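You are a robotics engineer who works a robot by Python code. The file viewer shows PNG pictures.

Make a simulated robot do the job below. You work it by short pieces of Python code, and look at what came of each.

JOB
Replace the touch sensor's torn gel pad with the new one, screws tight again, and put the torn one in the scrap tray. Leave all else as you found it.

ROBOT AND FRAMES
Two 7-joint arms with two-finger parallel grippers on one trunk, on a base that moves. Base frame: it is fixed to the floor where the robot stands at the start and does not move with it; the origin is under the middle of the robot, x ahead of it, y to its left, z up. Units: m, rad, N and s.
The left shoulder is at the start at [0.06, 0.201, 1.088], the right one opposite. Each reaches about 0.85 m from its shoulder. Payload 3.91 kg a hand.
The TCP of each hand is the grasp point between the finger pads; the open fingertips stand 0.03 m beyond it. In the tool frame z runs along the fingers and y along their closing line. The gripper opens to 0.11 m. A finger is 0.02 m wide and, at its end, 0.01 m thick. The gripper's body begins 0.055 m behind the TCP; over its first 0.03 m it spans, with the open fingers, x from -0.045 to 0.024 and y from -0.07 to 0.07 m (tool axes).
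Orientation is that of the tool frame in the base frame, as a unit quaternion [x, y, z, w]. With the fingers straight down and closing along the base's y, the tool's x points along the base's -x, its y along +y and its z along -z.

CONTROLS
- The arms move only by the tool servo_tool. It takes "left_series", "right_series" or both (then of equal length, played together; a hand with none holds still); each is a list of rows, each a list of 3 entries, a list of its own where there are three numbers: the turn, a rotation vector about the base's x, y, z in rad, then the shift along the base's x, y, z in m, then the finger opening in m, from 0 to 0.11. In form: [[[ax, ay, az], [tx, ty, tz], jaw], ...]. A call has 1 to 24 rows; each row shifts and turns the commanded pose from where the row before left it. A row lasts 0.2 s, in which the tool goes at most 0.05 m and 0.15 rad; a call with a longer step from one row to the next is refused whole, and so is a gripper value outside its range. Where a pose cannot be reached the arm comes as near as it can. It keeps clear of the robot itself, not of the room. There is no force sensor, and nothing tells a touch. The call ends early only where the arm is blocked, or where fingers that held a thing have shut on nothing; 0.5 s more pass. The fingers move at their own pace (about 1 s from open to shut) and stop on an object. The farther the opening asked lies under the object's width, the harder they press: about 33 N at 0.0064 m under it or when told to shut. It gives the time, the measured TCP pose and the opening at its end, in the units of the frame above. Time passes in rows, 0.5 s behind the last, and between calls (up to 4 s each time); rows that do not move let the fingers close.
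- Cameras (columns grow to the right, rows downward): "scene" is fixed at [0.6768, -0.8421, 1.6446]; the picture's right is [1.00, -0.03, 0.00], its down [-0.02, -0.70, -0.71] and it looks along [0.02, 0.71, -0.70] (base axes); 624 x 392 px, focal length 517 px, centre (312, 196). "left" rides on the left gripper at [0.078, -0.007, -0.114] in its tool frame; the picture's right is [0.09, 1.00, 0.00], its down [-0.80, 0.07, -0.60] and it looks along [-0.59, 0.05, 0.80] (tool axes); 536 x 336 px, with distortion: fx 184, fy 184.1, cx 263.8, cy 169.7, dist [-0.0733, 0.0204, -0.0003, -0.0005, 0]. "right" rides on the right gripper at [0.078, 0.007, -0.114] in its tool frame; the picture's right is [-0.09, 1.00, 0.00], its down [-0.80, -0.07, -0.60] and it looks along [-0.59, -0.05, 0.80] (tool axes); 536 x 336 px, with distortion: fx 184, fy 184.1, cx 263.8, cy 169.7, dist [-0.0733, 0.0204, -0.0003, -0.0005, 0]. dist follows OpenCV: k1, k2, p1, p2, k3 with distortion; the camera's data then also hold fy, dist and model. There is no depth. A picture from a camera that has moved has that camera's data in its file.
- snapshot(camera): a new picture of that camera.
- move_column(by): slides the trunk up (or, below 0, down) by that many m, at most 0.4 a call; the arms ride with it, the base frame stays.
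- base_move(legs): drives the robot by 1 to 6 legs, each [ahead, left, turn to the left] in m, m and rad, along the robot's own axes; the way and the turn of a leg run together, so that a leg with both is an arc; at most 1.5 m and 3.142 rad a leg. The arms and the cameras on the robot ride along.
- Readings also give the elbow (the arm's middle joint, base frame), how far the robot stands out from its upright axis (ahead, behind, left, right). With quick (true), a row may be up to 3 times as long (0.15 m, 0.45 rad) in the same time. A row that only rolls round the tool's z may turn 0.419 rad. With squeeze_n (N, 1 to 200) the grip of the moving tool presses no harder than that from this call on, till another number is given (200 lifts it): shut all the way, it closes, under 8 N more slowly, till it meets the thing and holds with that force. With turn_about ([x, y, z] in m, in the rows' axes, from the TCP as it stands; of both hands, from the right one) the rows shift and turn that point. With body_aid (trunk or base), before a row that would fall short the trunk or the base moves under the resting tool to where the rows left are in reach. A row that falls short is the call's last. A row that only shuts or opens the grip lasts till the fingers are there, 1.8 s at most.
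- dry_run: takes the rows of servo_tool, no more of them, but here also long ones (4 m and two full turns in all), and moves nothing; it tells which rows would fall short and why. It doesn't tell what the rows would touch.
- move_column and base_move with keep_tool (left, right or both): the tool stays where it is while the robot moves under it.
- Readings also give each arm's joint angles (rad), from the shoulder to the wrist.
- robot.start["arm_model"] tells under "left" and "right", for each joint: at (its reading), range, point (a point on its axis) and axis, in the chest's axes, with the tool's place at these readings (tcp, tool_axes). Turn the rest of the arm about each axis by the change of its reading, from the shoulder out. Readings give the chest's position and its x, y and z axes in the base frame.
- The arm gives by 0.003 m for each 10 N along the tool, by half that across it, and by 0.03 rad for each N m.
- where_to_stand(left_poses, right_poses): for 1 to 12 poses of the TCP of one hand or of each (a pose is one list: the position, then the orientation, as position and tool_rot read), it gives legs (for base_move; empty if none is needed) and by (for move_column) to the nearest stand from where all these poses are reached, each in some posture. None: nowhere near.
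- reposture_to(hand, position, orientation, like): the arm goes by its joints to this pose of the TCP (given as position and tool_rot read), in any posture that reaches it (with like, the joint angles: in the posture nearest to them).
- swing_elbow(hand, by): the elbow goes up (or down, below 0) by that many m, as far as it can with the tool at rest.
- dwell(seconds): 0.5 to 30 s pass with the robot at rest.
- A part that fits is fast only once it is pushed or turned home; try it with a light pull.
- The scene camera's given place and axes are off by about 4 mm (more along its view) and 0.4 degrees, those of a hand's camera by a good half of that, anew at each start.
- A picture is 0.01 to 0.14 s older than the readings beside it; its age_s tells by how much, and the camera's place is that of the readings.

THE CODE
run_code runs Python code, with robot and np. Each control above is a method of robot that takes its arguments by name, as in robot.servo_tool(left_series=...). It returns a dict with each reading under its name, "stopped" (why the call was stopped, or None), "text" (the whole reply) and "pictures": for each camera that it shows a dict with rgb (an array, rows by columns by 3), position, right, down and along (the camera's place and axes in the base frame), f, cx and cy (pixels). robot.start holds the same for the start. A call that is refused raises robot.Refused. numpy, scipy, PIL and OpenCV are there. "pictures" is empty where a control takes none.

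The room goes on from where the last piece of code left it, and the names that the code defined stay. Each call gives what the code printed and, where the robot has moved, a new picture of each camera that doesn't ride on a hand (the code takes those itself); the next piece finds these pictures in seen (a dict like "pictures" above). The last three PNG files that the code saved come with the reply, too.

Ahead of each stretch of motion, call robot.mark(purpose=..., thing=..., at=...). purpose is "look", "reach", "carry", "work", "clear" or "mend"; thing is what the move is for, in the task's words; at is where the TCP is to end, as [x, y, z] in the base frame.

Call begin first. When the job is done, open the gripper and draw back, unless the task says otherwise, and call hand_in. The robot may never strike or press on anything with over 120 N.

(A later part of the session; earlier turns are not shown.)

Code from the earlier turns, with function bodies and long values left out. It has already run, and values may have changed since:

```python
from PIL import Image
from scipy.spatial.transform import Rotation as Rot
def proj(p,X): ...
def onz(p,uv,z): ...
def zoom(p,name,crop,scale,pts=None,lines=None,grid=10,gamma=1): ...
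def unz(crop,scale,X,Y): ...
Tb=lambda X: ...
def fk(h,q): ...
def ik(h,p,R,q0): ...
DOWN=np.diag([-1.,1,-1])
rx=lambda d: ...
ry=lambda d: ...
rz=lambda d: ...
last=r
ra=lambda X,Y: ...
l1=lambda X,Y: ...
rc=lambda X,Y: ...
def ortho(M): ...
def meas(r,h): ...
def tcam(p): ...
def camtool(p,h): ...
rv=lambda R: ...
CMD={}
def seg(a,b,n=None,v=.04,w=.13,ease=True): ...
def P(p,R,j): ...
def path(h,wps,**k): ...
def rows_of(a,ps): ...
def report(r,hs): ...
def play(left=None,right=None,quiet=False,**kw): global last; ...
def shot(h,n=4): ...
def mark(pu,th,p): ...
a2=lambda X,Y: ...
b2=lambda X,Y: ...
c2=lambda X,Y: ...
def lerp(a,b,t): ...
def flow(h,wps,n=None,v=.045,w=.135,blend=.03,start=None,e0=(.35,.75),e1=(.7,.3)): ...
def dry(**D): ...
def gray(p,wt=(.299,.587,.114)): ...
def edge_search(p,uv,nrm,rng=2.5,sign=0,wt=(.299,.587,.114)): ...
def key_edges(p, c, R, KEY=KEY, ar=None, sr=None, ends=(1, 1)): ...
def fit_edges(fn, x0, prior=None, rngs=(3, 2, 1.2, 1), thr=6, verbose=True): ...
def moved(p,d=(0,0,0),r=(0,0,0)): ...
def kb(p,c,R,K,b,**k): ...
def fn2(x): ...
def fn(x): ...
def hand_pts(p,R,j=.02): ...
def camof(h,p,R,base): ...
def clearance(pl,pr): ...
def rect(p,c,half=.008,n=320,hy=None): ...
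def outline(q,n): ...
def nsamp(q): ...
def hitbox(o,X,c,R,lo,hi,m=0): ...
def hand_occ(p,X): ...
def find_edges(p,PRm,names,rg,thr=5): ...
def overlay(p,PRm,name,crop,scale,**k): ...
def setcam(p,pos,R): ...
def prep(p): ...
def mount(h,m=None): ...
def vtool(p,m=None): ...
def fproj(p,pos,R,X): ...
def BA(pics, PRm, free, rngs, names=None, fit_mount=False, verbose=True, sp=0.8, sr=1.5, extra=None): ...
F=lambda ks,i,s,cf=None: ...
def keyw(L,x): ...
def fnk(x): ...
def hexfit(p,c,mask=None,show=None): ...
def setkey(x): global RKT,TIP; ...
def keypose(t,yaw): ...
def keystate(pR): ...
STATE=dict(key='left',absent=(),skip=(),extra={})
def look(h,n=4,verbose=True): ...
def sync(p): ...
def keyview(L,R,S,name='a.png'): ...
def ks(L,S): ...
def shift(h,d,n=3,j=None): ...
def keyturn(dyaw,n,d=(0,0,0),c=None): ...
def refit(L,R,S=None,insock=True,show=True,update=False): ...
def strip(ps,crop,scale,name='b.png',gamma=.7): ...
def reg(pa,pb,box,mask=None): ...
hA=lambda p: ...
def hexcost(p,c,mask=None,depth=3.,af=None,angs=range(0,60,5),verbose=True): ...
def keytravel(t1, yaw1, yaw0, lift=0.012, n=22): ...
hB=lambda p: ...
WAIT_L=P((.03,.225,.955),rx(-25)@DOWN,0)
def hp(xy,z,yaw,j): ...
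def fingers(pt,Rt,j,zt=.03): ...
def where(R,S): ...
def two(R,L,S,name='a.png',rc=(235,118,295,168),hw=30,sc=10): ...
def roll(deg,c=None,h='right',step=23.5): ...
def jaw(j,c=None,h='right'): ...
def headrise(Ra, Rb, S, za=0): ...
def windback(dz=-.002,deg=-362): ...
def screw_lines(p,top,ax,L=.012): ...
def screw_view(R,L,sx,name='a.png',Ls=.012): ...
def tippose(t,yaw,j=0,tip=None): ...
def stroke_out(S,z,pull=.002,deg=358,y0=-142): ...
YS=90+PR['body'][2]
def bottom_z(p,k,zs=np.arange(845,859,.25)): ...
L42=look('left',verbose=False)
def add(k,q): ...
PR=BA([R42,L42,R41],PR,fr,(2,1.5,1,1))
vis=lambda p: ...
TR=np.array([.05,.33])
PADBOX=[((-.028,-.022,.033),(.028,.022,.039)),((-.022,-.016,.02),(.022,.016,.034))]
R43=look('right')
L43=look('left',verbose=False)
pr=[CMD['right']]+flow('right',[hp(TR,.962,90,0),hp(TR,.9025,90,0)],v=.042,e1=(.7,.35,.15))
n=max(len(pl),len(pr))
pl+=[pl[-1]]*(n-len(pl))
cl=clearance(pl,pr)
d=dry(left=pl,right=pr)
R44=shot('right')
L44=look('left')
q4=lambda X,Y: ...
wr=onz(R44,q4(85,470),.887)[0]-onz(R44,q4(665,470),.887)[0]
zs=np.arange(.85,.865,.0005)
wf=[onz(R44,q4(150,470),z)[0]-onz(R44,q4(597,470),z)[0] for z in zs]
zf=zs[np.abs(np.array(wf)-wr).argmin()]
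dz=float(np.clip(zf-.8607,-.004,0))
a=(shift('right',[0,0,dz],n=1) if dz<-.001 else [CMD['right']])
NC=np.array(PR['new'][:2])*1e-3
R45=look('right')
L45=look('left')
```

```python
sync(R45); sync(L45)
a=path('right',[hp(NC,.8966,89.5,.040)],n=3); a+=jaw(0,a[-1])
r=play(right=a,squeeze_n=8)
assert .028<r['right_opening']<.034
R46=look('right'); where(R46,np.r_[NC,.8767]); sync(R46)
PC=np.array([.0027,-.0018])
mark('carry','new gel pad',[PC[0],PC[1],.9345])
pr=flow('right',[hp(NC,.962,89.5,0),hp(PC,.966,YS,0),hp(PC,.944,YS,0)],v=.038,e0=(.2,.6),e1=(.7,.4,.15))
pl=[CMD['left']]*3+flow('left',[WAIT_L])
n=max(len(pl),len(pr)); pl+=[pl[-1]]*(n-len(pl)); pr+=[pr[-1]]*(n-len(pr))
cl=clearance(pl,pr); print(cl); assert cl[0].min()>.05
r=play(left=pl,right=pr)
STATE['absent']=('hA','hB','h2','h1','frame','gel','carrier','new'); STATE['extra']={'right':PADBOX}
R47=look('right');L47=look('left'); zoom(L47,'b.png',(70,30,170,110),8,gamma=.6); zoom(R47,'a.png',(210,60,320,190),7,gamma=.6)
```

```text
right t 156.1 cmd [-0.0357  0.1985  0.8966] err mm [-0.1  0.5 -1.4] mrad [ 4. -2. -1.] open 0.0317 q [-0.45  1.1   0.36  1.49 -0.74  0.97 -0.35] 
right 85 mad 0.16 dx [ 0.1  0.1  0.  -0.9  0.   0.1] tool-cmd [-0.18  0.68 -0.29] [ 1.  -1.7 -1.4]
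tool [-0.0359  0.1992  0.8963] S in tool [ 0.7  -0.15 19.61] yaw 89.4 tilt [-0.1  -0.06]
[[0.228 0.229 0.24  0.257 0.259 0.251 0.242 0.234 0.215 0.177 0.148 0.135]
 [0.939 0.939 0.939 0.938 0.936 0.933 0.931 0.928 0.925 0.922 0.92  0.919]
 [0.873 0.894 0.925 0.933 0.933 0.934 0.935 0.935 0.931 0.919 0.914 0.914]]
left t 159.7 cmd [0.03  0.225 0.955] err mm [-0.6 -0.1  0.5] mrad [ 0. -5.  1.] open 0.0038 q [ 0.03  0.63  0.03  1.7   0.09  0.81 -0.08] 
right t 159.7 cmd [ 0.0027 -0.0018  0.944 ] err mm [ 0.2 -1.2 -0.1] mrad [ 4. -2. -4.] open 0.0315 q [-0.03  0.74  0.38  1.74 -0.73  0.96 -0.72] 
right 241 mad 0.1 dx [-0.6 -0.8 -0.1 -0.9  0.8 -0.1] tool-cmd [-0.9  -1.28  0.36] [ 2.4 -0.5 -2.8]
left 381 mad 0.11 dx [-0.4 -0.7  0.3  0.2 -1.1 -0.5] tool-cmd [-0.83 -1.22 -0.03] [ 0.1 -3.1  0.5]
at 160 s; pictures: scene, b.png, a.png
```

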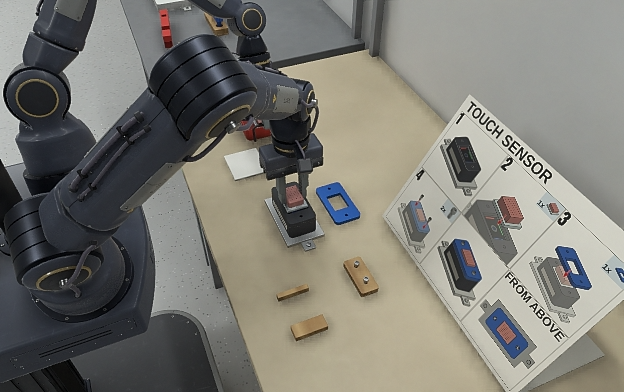

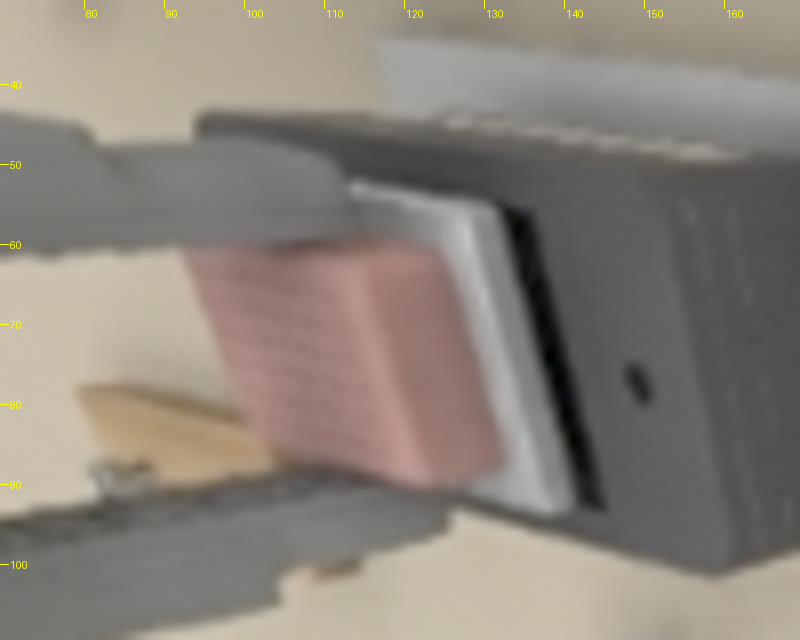

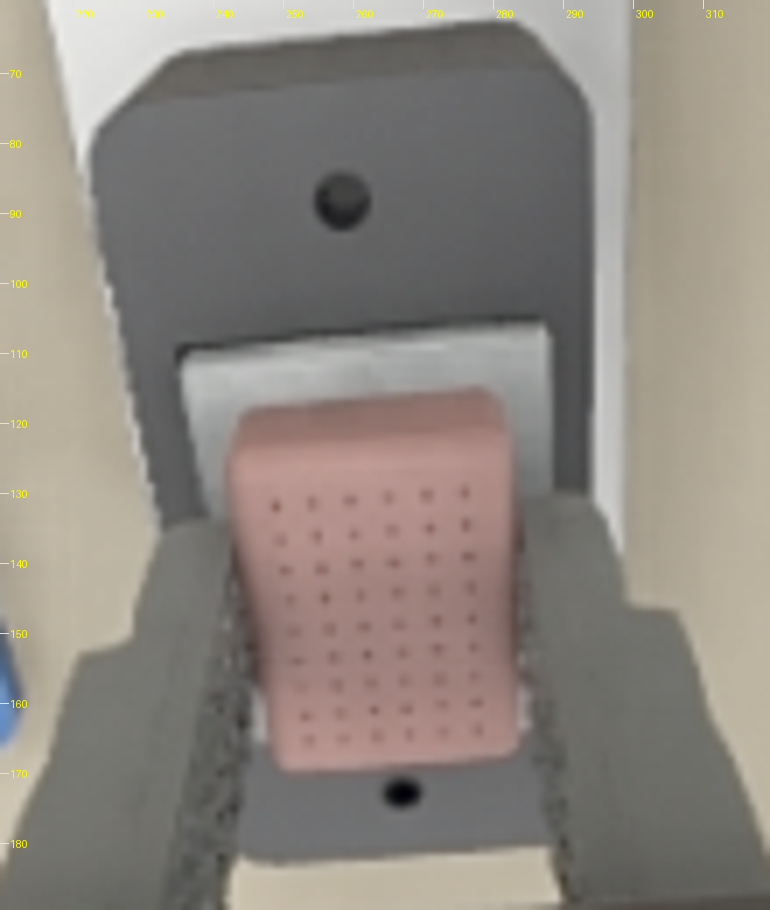

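```python
pt,Rt=vtool(R47); print(pt)
def boxl(p,c,R,hx,hy,z0,z1):
    o=[]
    for z in(z0,z1): o.append(proj(p,c+np.array([[hx,hy,z],[-hx,hy,z],[-hx,-hy,z],[hx,-hy,z],[hx,hy,z]])@R.T))
    return o
ims=[]
for p,cr_ in((R47,(225,95,300,175)),(L47,(85,35,160,115))):
    ln=boxl(p,pt+Rt@[.0007,0,0],Rt,.027,.021,.0336,.0386)+boxl(p,np.r_[PC,.9007],rz(YS)@DOWN,.028,.022,0,0)
    ims.append(np.array(zoom(p,None,cr_,9,gamma=.6,lines=ln)))
Image.fromarray(np.hstack(ims)).save('a.png')
ims=[np.array(zoom(p,None,cr_,9,gamma=.5,lines=boxl(p,np.r_[PC,.9007],rz(YS)@DOWN,.028,.022,0,0))) for p,cr_ in((R43,(225,85,300,145)),(L43,(85,40,160,100)))]
Image.fromarray(np.hstack(ims)).save('b.png')
```

```text
[ 0.0018 -0.0031  0.9444]
at 160 s; pictures: a.png, b.png
```

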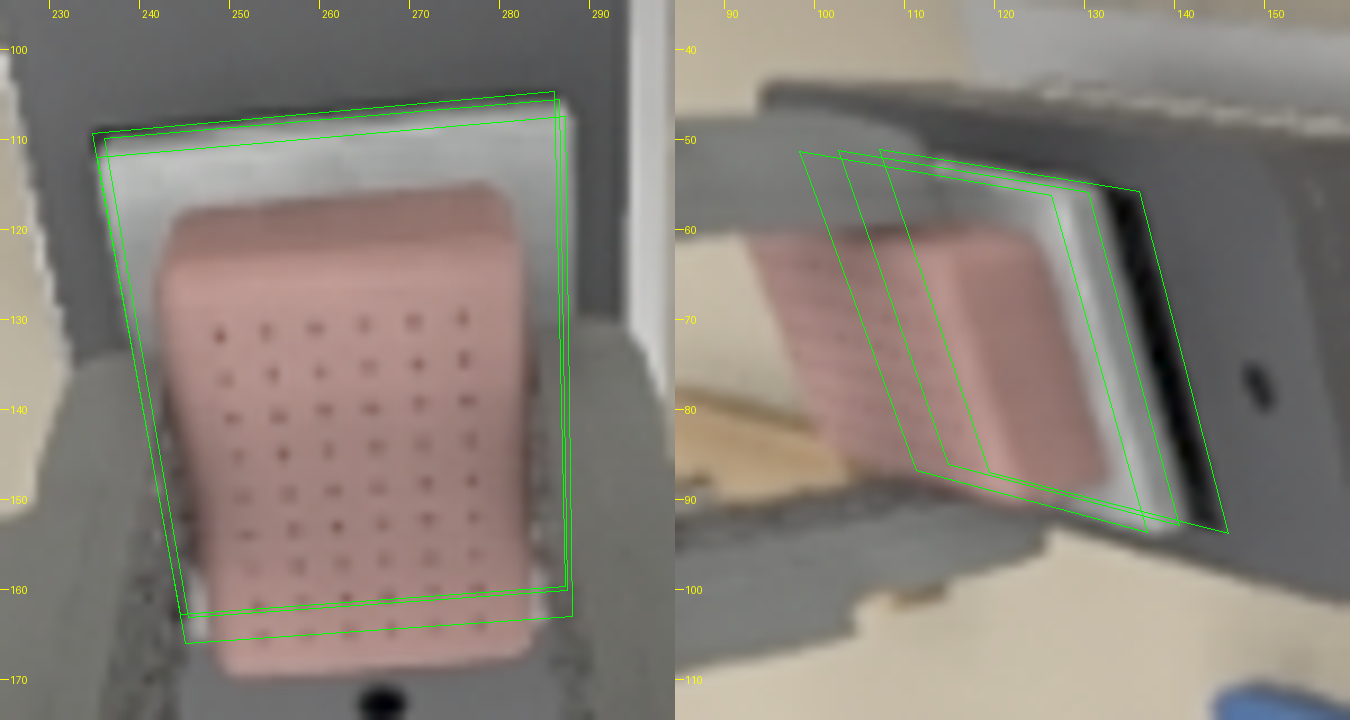

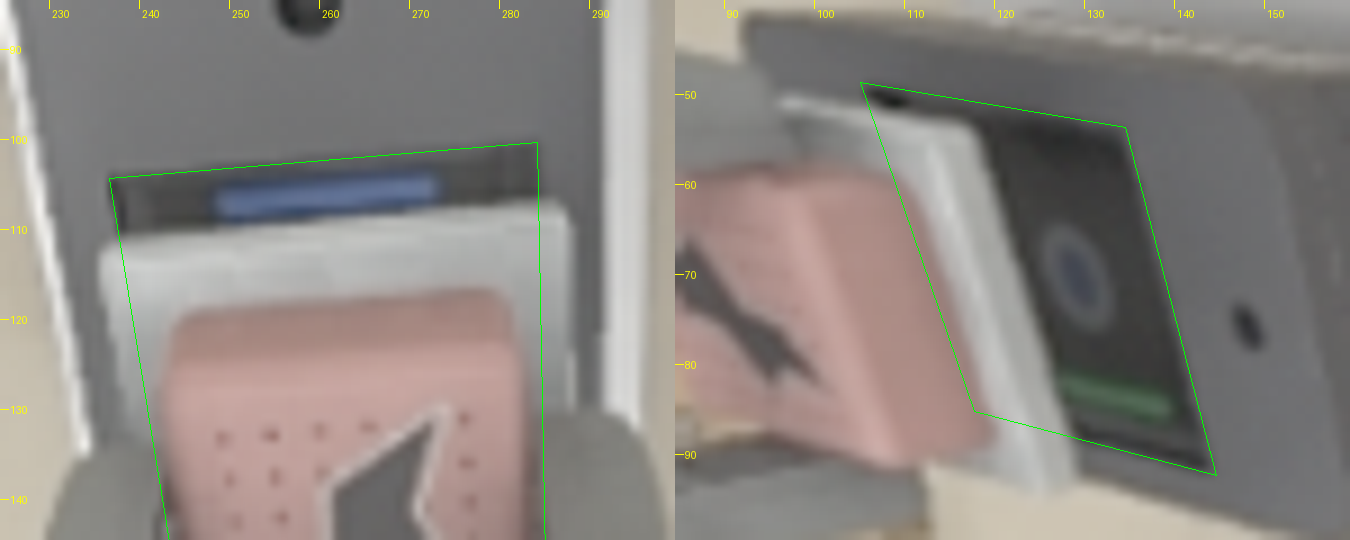

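```python
sync(R47); pp=np.array([.0004,.0001,.0386])
r=play(right=[tippose([PC[0],PC[1],z],YS,tip=pp) for z in(.9035,.9015,.8985)])
R48=look('right'); where(R48,np.r_[PC,.9007])
if vtool(R48)[0][2]<CMD['right'][0][2]+.0013:
    sync(R48); r=play(right=[tippose([PC[0],PC[1],z],YS,tip=pp) for z in(.8965,.8950)])
    R48=look('right'); where(R48,np.r_[PC,.9007])
L48=look('left',verbose=False); zoom(L48,'b.png',(70,30,170,110),7,gamma=.6); zoom(R48,'a.png',(210,60,320,190),6,gamma=.6)
```

```text
right t 160.8 cmd [ 0.0028 -0.0014  0.9371] err mm [0.6 1.  0.8] mrad [ 4. -2. -2.] open 0.0316 q [-0.04  0.75  0.37  1.74 -0.74  0.95 -0.71] 
right 249 mad 0.09 dx [-0.1 -0.2  0.4  0.  -0.  -0.3] tool-cmd [0.3  0.22 1.83] [ 2.6 -0.6 -2.9]
tool [ 0.0031 -0.0012  0.9389] S in tool [ 0.72  0.41 38.23] yaw 89.5 tilt [-0.04 -0.15]
at 161 s; pictures: scene, b.png, a.png
```

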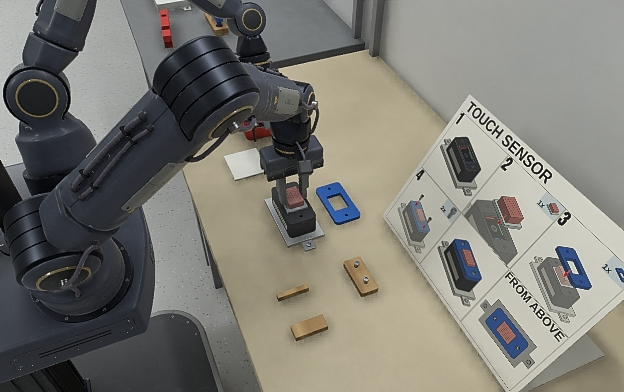

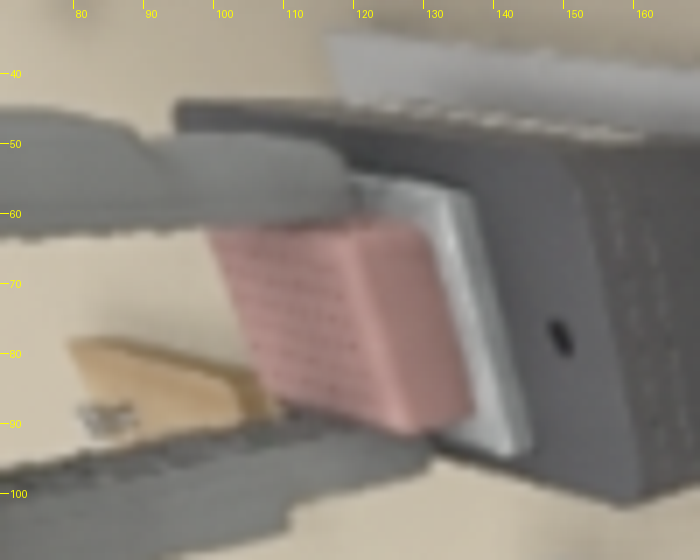

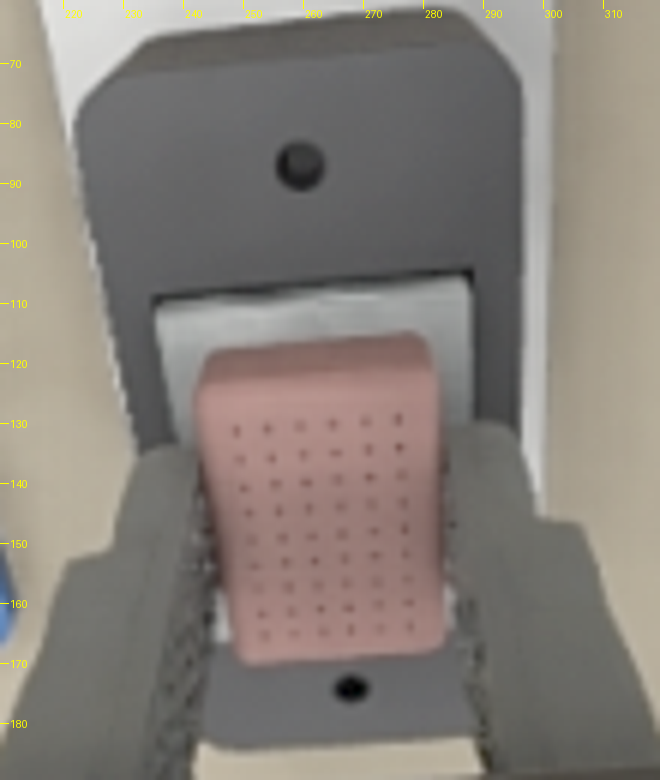

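```python
c=CMD['right']
r=play(right=[P(c[0]+[-.0003,-.0005,0],c[1],0),P(c[0]+[-.0003,-.0005,-.0015],c[1],0)])
R49=look('right'); where(R49,np.r_[PC,.9007])
L49=look('left',verbose=False); zoom(L49,'b.png',(70,30,170,110),7,gamma=.6); zoom(R49,'a.png',(210,60,320,190),6,gamma=.6)
```

```text
right t 161.7 cmd [ 0.0025 -0.0019  0.9356] err mm [1.6 0.8 2. ] mrad [ 6. -1. -2.] open 0.0316 q [-0.03  0.75  0.37  1.74 -0.74  0.95 -0.71] 
right 252 mad 0.1 dx [-0.2 -0.9  0.2 -0.5 -0.2 -0.4] tool-cmd [0.77 0.07 1.78] [ 4.4 -1.3 -2.6]
tool [ 0.0033 -0.0018  0.9374] S in tool [ 0.14  0.62 36.68] yaw 89.5 tilt [-0.07 -0.25]
at 162 s; pictures: scene, b.png, a.png
```

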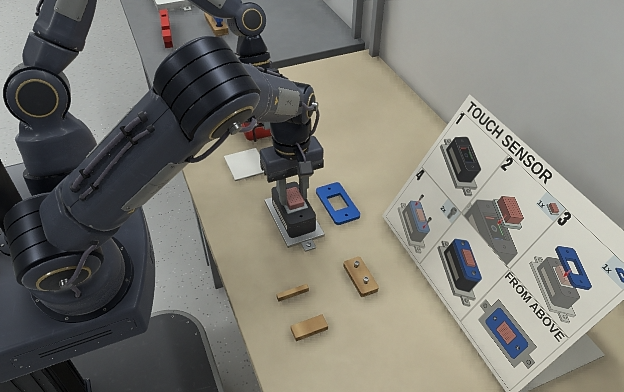

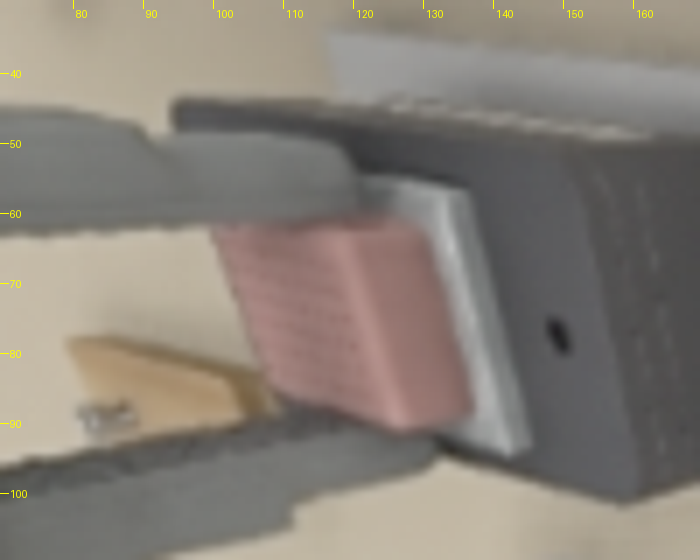

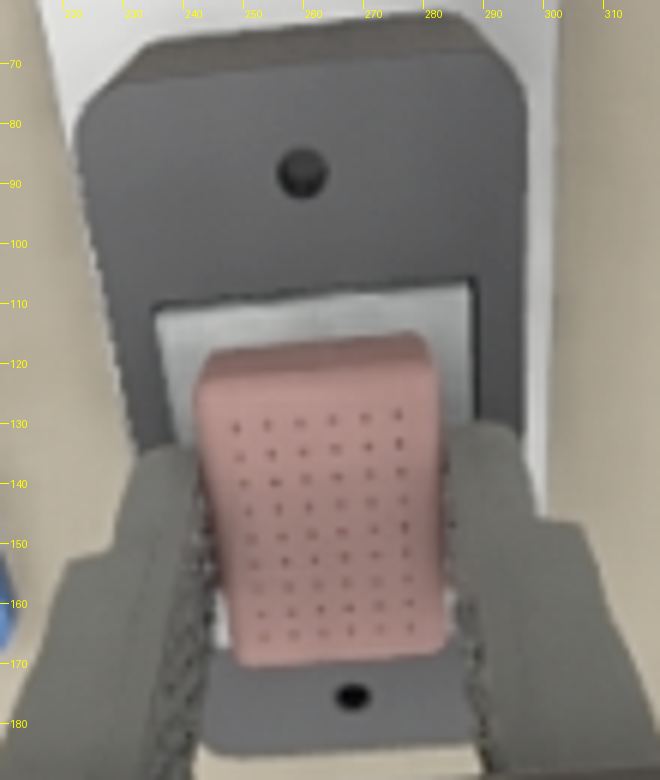

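```python
c=CMD['right']
r=play(right=[P(c[0]+[-.0006,-.0011,.0006],c[1],0),P(c[0]+[-.0006,-.0011,.0003],c[1],0),P(c[0]+[-.0006,-.0011,-.0015],c[1],0)])
R50=look('right'); where(R50,np.r_[PC,.9007])
L50=look('left',verbose=False); zoom(L50,'b.png',(70,30,170,110),7,gamma=.6); zoom(R50,'a.png',(210,60,320,190),6,gamma=.6)
```

```text
right t 162.5 cmd [ 0.0019 -0.003   0.9341] err mm [0.8 0.  2.1] mrad [ 2. -3. -2.] open 0.0317 q [-0.03  0.75  0.37  1.75 -0.74  0.94 -0.71] 
right 250 mad 0.07 dx [-0.1  0.  -1.   0.7 -0.2  0.2] tool-cmd [0.34 0.29 1.93] [ 2.5 -2.9 -2.3]
tool [ 0.0022 -0.0027  0.936 ] S in tool [-0.83 -0.35 35.33] yaw 89.5 tilt [-0.17 -0.15]
at 163 s; pictures: scene, b.png, a.png
```

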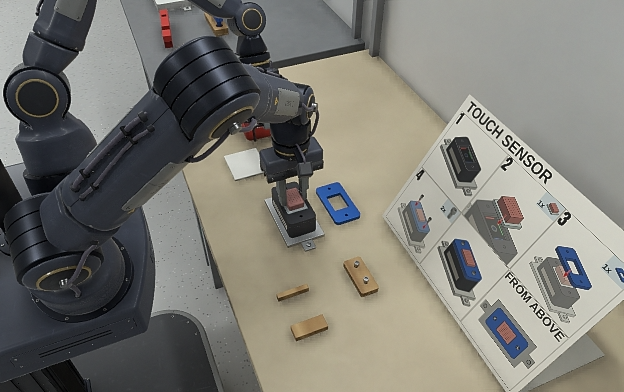

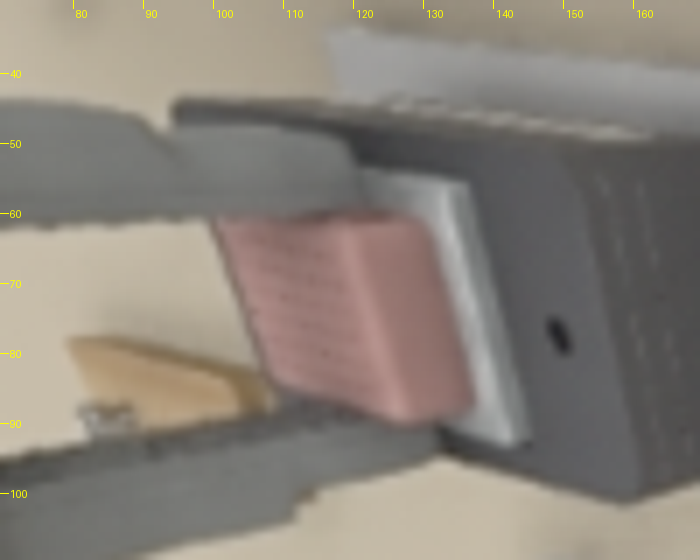

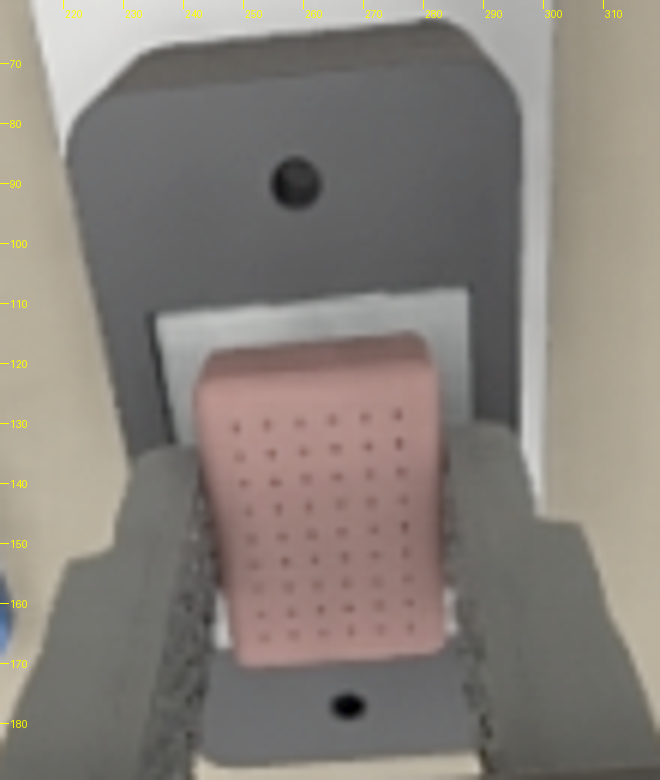

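```python
r=play(right=shift('right',[.0003,.0003,-.0026],n=2))
R51=look('right'); where(R51,np.r_[PC,.9007])
L51=look('left',verbose=False); strip([L42,L51],(85,35,165,105),7,gamma=.6); zoom(R51,'a.png',(210,60,320,190),5,gamma=.6)
```

```text
right t 163.2 cmd [ 0.0022 -0.0027  0.9315] err mm [-0.1  0.6  1.4] mrad [ 2. -3. -2.] open 0.0314 q [-0.04  0.76  0.36  1.74 -0.74  0.94 -0.71] 
right 254 mad 0.1 dx [ 0.5 -0.   0.7  0.3 -1.1 -0.4] tool-cmd [0.1  1.   2.45] [ 0.  -3.8 -2. ]
tool [ 0.0023 -0.0017  0.9339] S in tool [ 0.1  -0.28 33.25] yaw 89.5 tilt [-0.22 -0.  ]
at 163 s; pictures: scene, b.png, a.png
```

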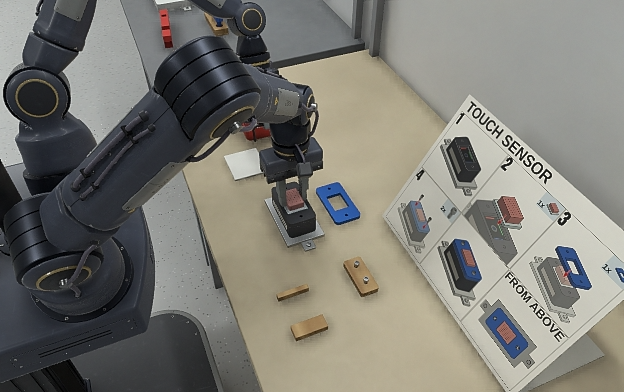

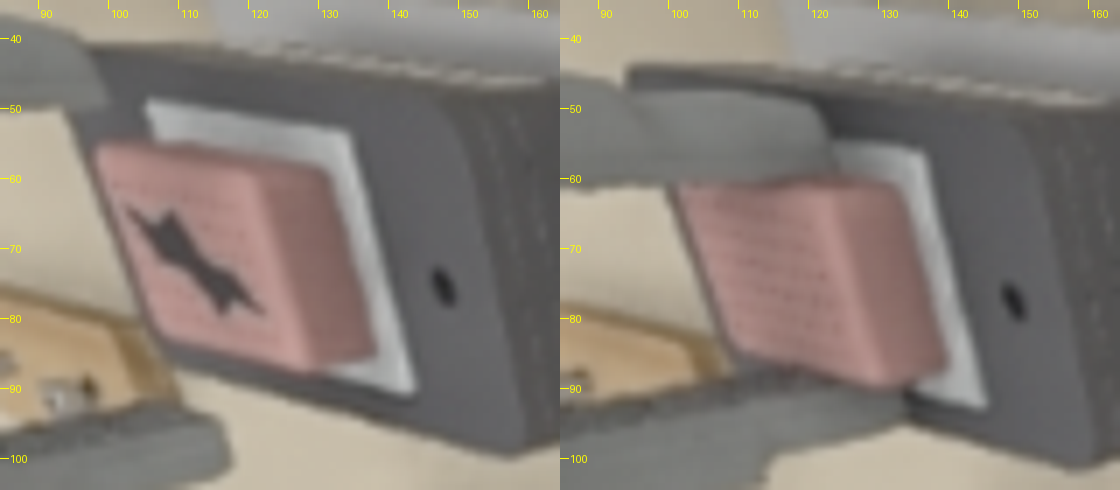

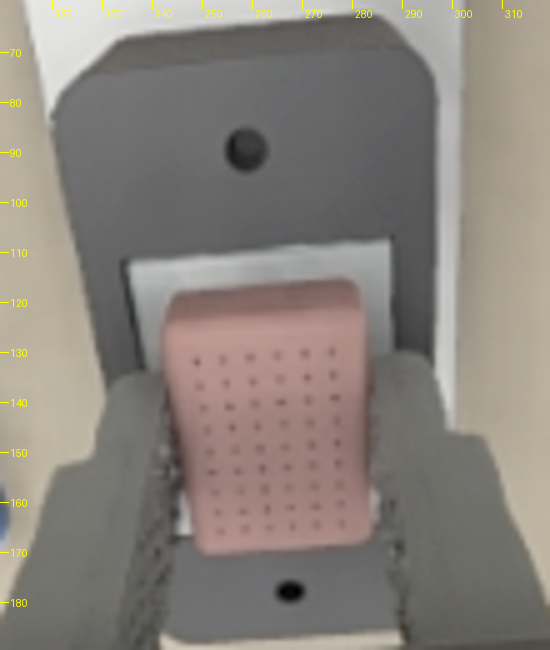

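```python
mark('clear','new gel pad',[PC[0],PC[1],.965])
sync(R51); r=play(right=jaw(.044))
LF=np.array(PR['lframe'][:2])*1e-3
mark('reach','blue frame',[LF[0],LF[1],.884])
r=play(right=flow('right',[hp(PC,.968,YS,.048),hp(LF,.966,90,.07),hp(LF,.902,90,.07)],blend=.022))
STATE['absent']=('hA','hB','h2','h1','frame','new'); STATE['extra']={}; STATE['skip']=('gel','carrier')
PR['gel'][:3]=[2.4,-2.1,-.4]
R52=look('right');L52=look('left'); where(R52,np.r_[LF,.8596])
strip([L42,L52],(85,35,165,105),7,gamma=.6); overlay(R52,vis(R52),'a.png',(210,40,500,200),4,gamma=.7)
```

```text
right t 164.0 cmd [ 0.0023 -0.0017  0.9339] err mm [-0.1 -0.4 -3.2] mrad [4. 2. 0.] open 0.0437 q [-0.04  0.76  0.36  1.75 -0.75  0.94 -0.7 ] 
right t 165.8 cmd [ 0.1046 -0.0002  0.902 ] err mm [ 1.5 -0.8 -4.2] mrad [ 2. 11.  0.] open 0.0698 q [-0.01  1.03  0.36  1.3  -0.74  1.08 -0.9 ] 
right 220 mad 0.14 dx [-0.2  0.1  0.3  0.3  1.3  0.1] tool-cmd [ 1.34 -0.69 -3.6 ] [ 1.6 10.6 -0.6]
left 485 mad 0.1 dx [-0.4 -0.6  0.4  0.5 -0.4 -0.3] tool-cmd [-0.84 -1.19  0.08] [ 0.4 -2.5  0.7]
tool [ 0.1059 -0.0009  0.8984] S in tool [-0.62  0.93 38.82] yaw 90.0 tilt [ 0.61 -0.09]
at 166 s; pictures: scene, b.png, a.png
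```

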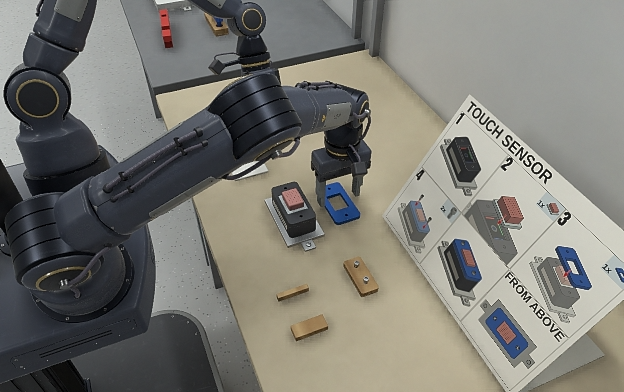

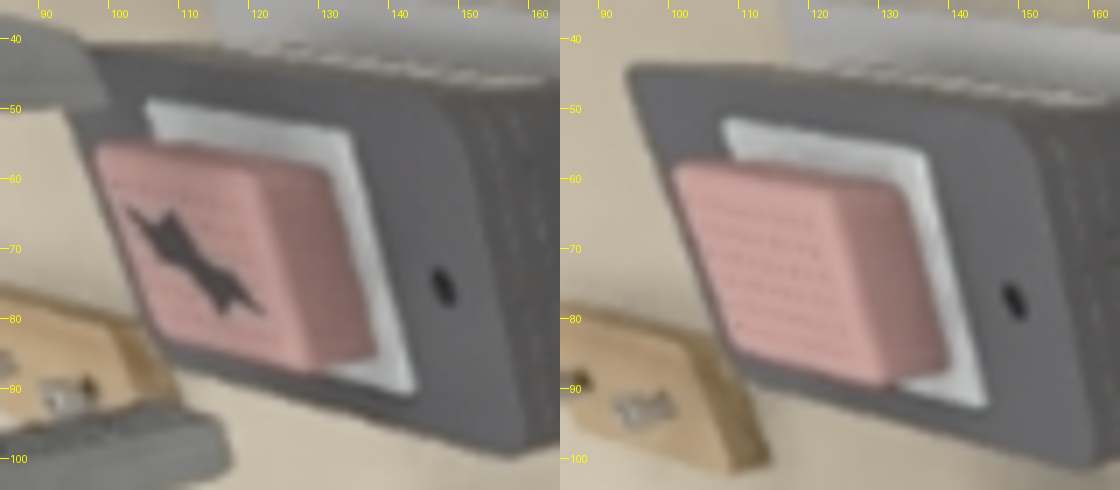

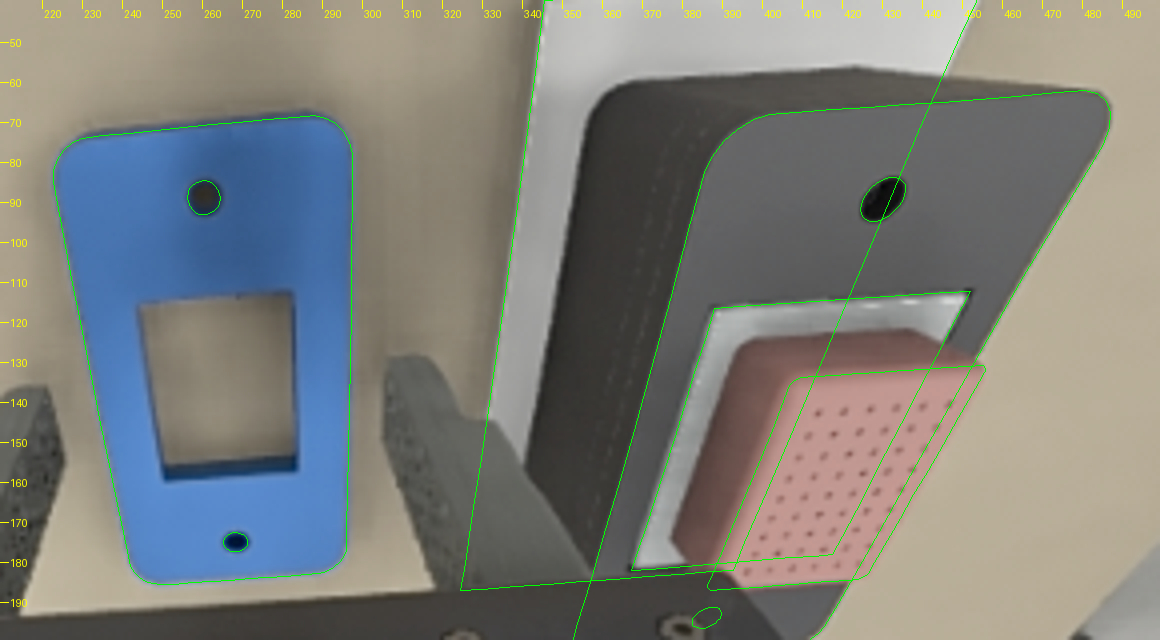

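```python
D=np.array([onz(R52,unz((210,40),4,*q),.9146) for q in[(818,413),(948,404),(747,572),(856,563)]]); print(D,D.mean(0))
Wn=np.array([onz(R52,unz((210,40),4,*q),.8596) for q in[(136,303),(294,291),(162,481),(299,471)]]); print(Wn)
sync(R52)
a=path('right',[hp(LF,.8838,90,.066)],n=3); a+=jaw(0,a[-1])
r=play(right=a,squeeze_n=25)
assert .054<r['right_opening']<.06
R53=look('right'); where(R53,np.r_[LF,.8596])
mark('carry','blue frame',[PC[0],PC[1],.9335])
r=play(right=flow('right',[hp(LF,.972,90,0),hp(PC,.972,YS,0),hp(PC,.9525,YS,0)],blend=.02,v=.035,e0=(.2,.6),e1=(.7,.4,.15)))
STATE['absent']=('hA','hB','h2','h1','frame','new','lframe','lA','lB'); FBOX=[((-.056,-.029,.023),(.056,.029,.032))]; STATE['extra']={'right':FBOX}
R54=look('right');L54=look('left'); zoom(L54,'b.png',(55,30,175,115),7,gamma=.6); zoom(R54,'a.png',(205,30,320,195),5,gamma=.6)
```

```text
[[ 0.0111 -0.0172  0.9146]
 [-0.0099 -0.0171  0.9146]
 [ 0.0113  0.0153  0.9146]
 [-0.0092  0.0153  0.9146]] [ 0.0008 -0.0009  0.9146]
[[ 0.1211 -0.0234  0.8596]
 [ 0.0876 -0.023   0.8596]
 [ 0.1215  0.0219  0.8596]
 [ 0.0877  0.0221  0.8596]]
right t 167.5 cmd [ 0.1046 -0.0002  0.8838] err mm [-0.1 -0.3 -0.2] mrad [ 6. -8.  0.] open 0.0576 q [-0.01  1.04  0.34  1.33 -0.77  1.02 -0.88] 
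right 152 mad 0.24 dx [-0.2 -0.1  0.9  0.5 -2.1  0.2] tool-cmd [-0.74  0.46  1.26] [  3.4 -10.3  -0.1]
tool [0.1038 0.0003 0.8851] S in tool [ 0.54 -0.48 25.47] yaw 90.0 tilt [-0.59 -0.2 ]
right t 169.8 cmd [ 0.0027 -0.0018  0.9525] err mm [-0.6  0.9  2.1] mrad [ 4. -7.  6.] open 0.0576 q [-0.03  0.72  0.4   1.74 -0.72  0.99 -0.73] 
right 26 mad 0.09 dx [ 0.2  0.2  0.4 -0.1 -0.1  0.1] tool-cmd [-0.85  0.7   3.02] [ 2.1 -6.3  6.2]
left 178 mad 0.12 dx [-0.3 -0.8 -0.1 -0.3 -0.  -0.4] tool-cmd [-0.7  -1.4  -0.47] [-0.3 -2.1  0.6]
at 170 s; pictures: scene, b.png, a.png
```

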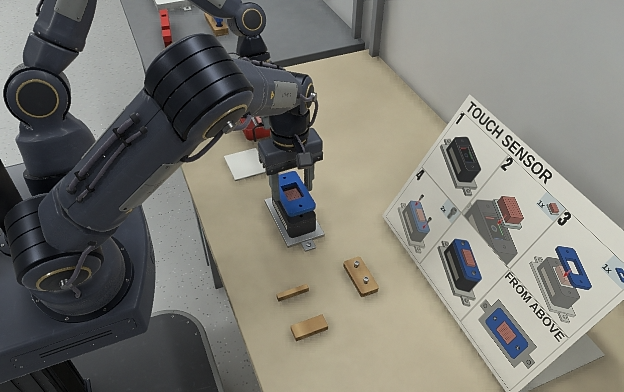

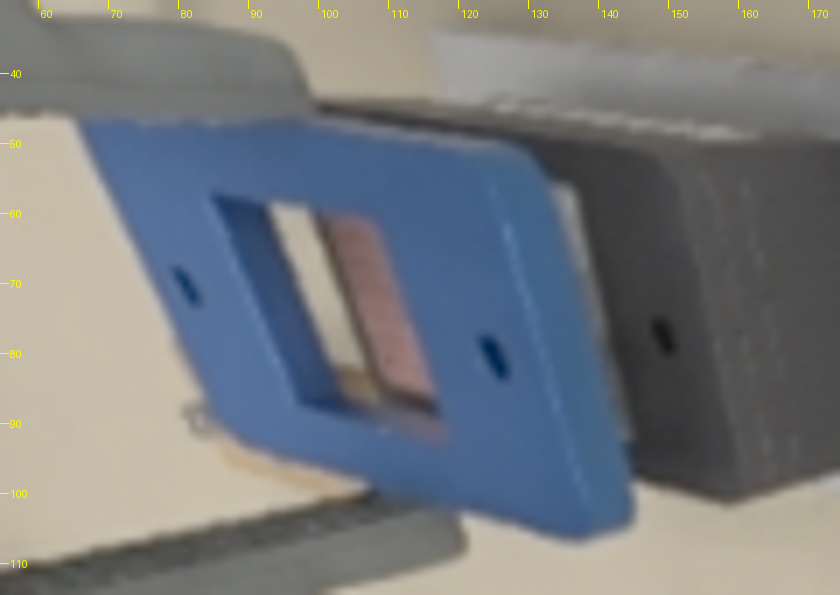

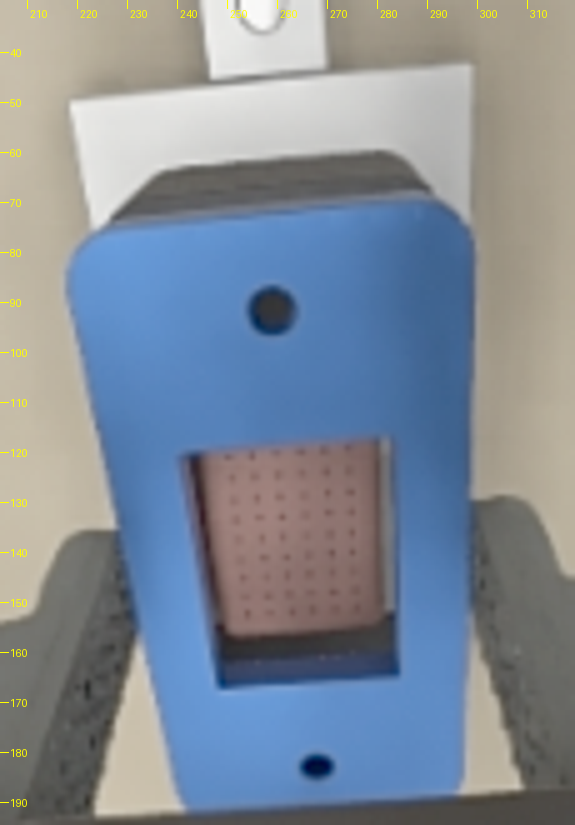

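```python
def edges3(p,X,N):
    uv=proj(p,X); T=np.cross([0,0,1.],N); d=proj(p,X+T*1e-4)-uv; d/=np.linalg.norm(d,axis=1)[:,None]; n=np.c_[d[:,1],-d[:,0]]
    return uv,n*np.sign(((proj(p,X+N*1e-4)-uv)*n).sum(1))[:,None]
FO=outline([0,0,0,29,56,8.4,0,0],(30,14,4)); FW=outline([0,0,0,16.8,22.8,0,0,0],(14,10,0)); FH=[outline([0,s*43,0,3.3,3.3,3.3,0,0],(0,0,5)) for s in(-1,1)]
PO=outline(PR['plate'],(80,30,0))
def fit_frame(R,L,x0=None,zoff=25.):
    pt,Rt=vtool(R); Rf0=Rt@DOWN.T@rz(-90)
    pm=(PO[0][:,1]<-.051)
    def pose(x):
        dR=Rot.from_rotvec(x[9:12]*1e-3).as_matrix(); p2=pt+x[6:9]*1e-3
        return p2+dR@Rt@(np.array([0,0,zoff])+x[:3])*1e-3,dR@Rf0@Rot.from_rotvec(np.radians(x[3:6])).as_matrix(),p2,dR
    def fn(x):
        c,Rf,p2,dR=pose(x); Rm=moved(R,p2+dR@(R['position']-pt)-R['position'],x[9:12]*1e-3); out=[]
        T=lambda o,m=slice(None):(c+o[0][m]@Rf.T,o[1][m]@Rf.T)
        out.append((Rm,*edges3(Rm,*T(FO,(np.abs(FO[0][:,1]-.003)>.02)&(FO[0][:,1]<.045)&(FO[1][:,1]>-.5))),0))
        out.append((Rm,*edges3(Rm,*T(FW,FW[1][:,1]>.5)),1))
        for o in FH: out+=[(Rm,*edges3(Rm,*T(o)),1),(L,*edges3(L,*T(o)),1)]
        out.append((L,*edges3(L,*T(FO,(FO[1][:,1]<-.5)|((FO[1][:,0]>.9)&(FO[0][:,1]>.03)))),1))
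        out.append((L,*edges3(L,*T(FW,FW[1][:,1]<-.5)),1))
        out.append((Rm,*edges3(Rm,PO[0][pm],PO[1][pm]),-1))
        return out
    x=fit_edges(fn,np.zeros(12),prior=lambda x:np.r_[x[:3]*.1,x[3:6]*.2,x[6:9]*.3,x[9:]*.15],rngs=(2,1.5,1,1),verbose=False)
    c,Rf,p2,dR=pose(x); print(x.round(2)); print('frame top centre',(c*1e3).round(2),'rot deg',np.degrees(rv(Rf)).round(2))
    return c,Rf,p2,dR@Rt,fn(x)
c,Rf,p2,Rt2,o=fit_frame(R54,L54)
zoom(R54,'a.png',(205,30,320,195),5,pts=np.vstack([e[1] for e in o if e[0] is not L54])[::3]); zoom(L54,'b.png',(55,30,175,115),7,gamma=.6,pts=np.vstack([e[1] for e in o if e[0] is L54])[::3])
print(np.array([onz(R54,unz((205,30),5,*q),.9146) for q in[(247,613),(353,607),(203,470),(378,460),(224,620),(380,615),(300,634)]]))
```

```text
[ 0.66  0.08 -0.02 -0.03  0.43  0.02 -0.03 -0.3   0.03 -1.67 -0.2   0.17]
frame top centre [  1.89  -2.05 930.56] rot deg [-0.01  0.06  0.03]
[[ 0.0135  0.0147  0.9146]
 [-0.0072  0.015   0.9146]
 [ 0.0177 -0.0152  0.9146]
 [-0.0131 -0.0145  0.9146]
 [ 0.0181  0.0159  0.9146]
 [-0.0123  0.0173  0.9146]
 [ 0.0036  0.0204  0.9146]]
at 170 s; pictures: a.png, b.png
```

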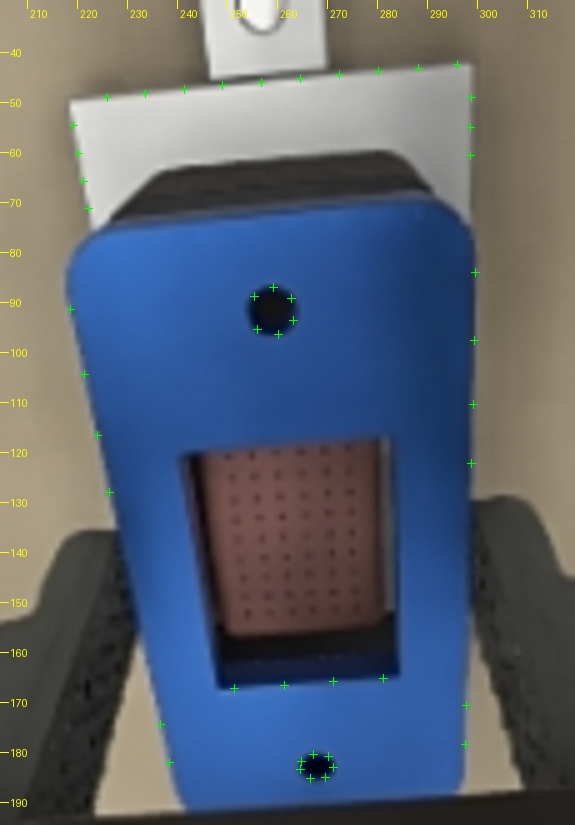

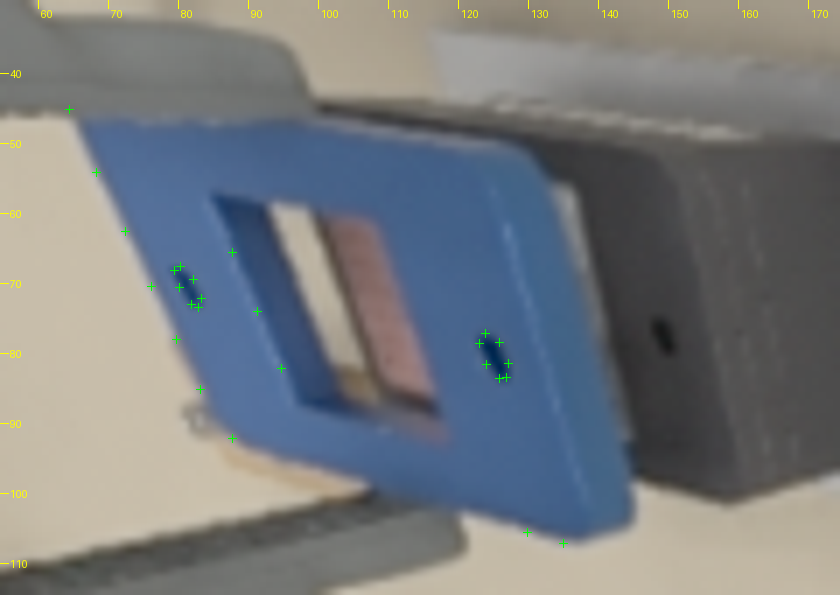

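```python
def frame_move(c,Rf,xy,zs,yaw=-.36):
    p,R,j=CMD['right']; dR=rz(yaw)@Rf.T; off=c-p2   # frame centre relative to the TCP
    return [P(p+(np.array([xy[0],xy[1],z])-dR@off-p2),dR@R,j) for z in zs]
r=play(right=frame_move(c,Rf,PC,(.927,.9245,.922,.9195)))
R55=look('right',verbose=False);L55=look('left',verbose=False); c,Rf,p2,Rt2,o=fit_frame(R55,L55)
zoom(L55,'b.png',(55,30,175,115),6,gamma=.6); zoom(R55,'a.png',(205,60,320,195),5,gamma=.6)
```

```text
right t 170.8 cmd [ 0.0035 -0.0016  0.9414] err mm [-0.2 -0.6  0.6] mrad [ 3. -4.  5.] open 0.0576 q [-0.03  0.74  0.39  1.74 -0.74  0.96 -0.71] 
[ 0.63  0.04  0.02 -0.11  0.56  0.07 -0.21  0.02  0.24 -0.75 -0.93  1.05]
frame top centre [  3.03  -2.03 918.15] rot deg [-0.05  0.2  -0.36]
at 171 s; pictures: scene, b.png, a.png
```

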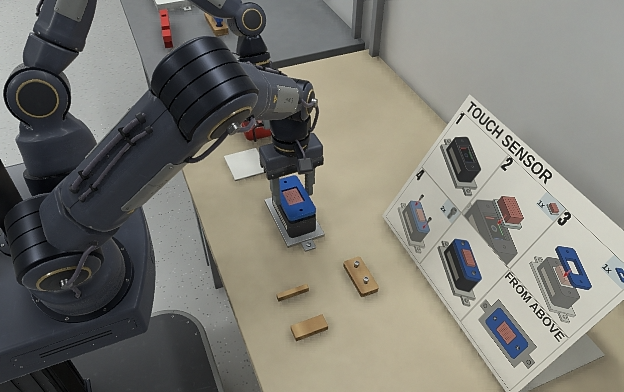

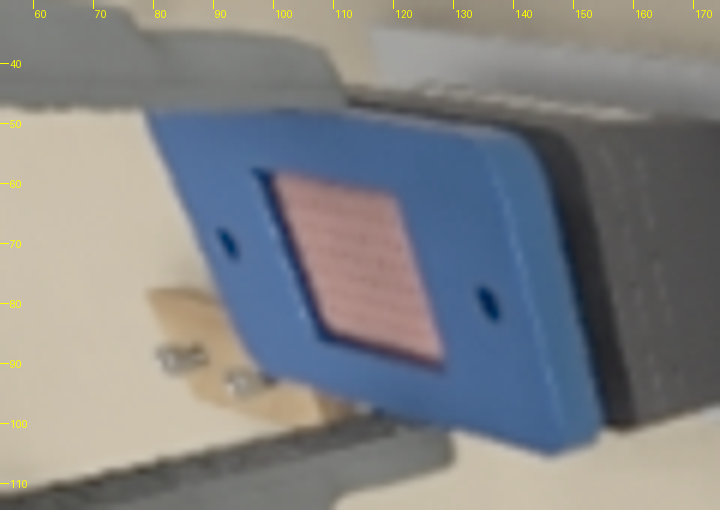

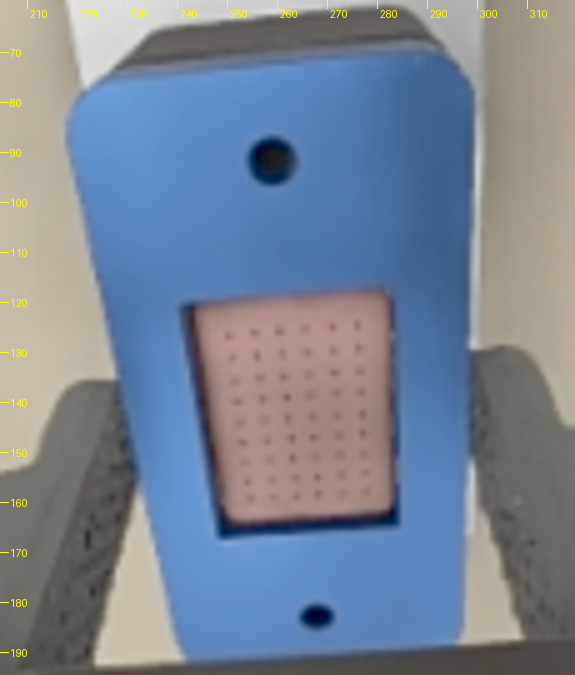

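```python
r=play(right=frame_move(c,Rf,PC,(.914,.911,.9093)))
R56=look('right',verbose=False);L56=look('left',verbose=False); c,Rf,p2,Rt2,o=fit_frame(R56,L56)
zoom(L56,'b.png',(55,30,175,115),6,gamma=.6); zoom(R56,'a.png',(205,55,320,195),6,gamma=.5)
```

```text
right t 171.6 cmd [ 0.0031 -0.0013  0.9326] err mm [-0.1  1.   0.4] mrad [-3. -6.  8.] open 0.0576 q [-0.03  0.75  0.38  1.75 -0.76  0.94 -0.69] 
[ 0.67  0.07 -0.08 -0.04  0.54  0.05 -0.11 -0.57  0.64  0.13 -0.42  0.94]
frame top centre [  2.5   -1.53 910.15] rot deg [-0.15 -0.13 -0.31]
at 172 s; pictures: scene, b.png, a.png
```

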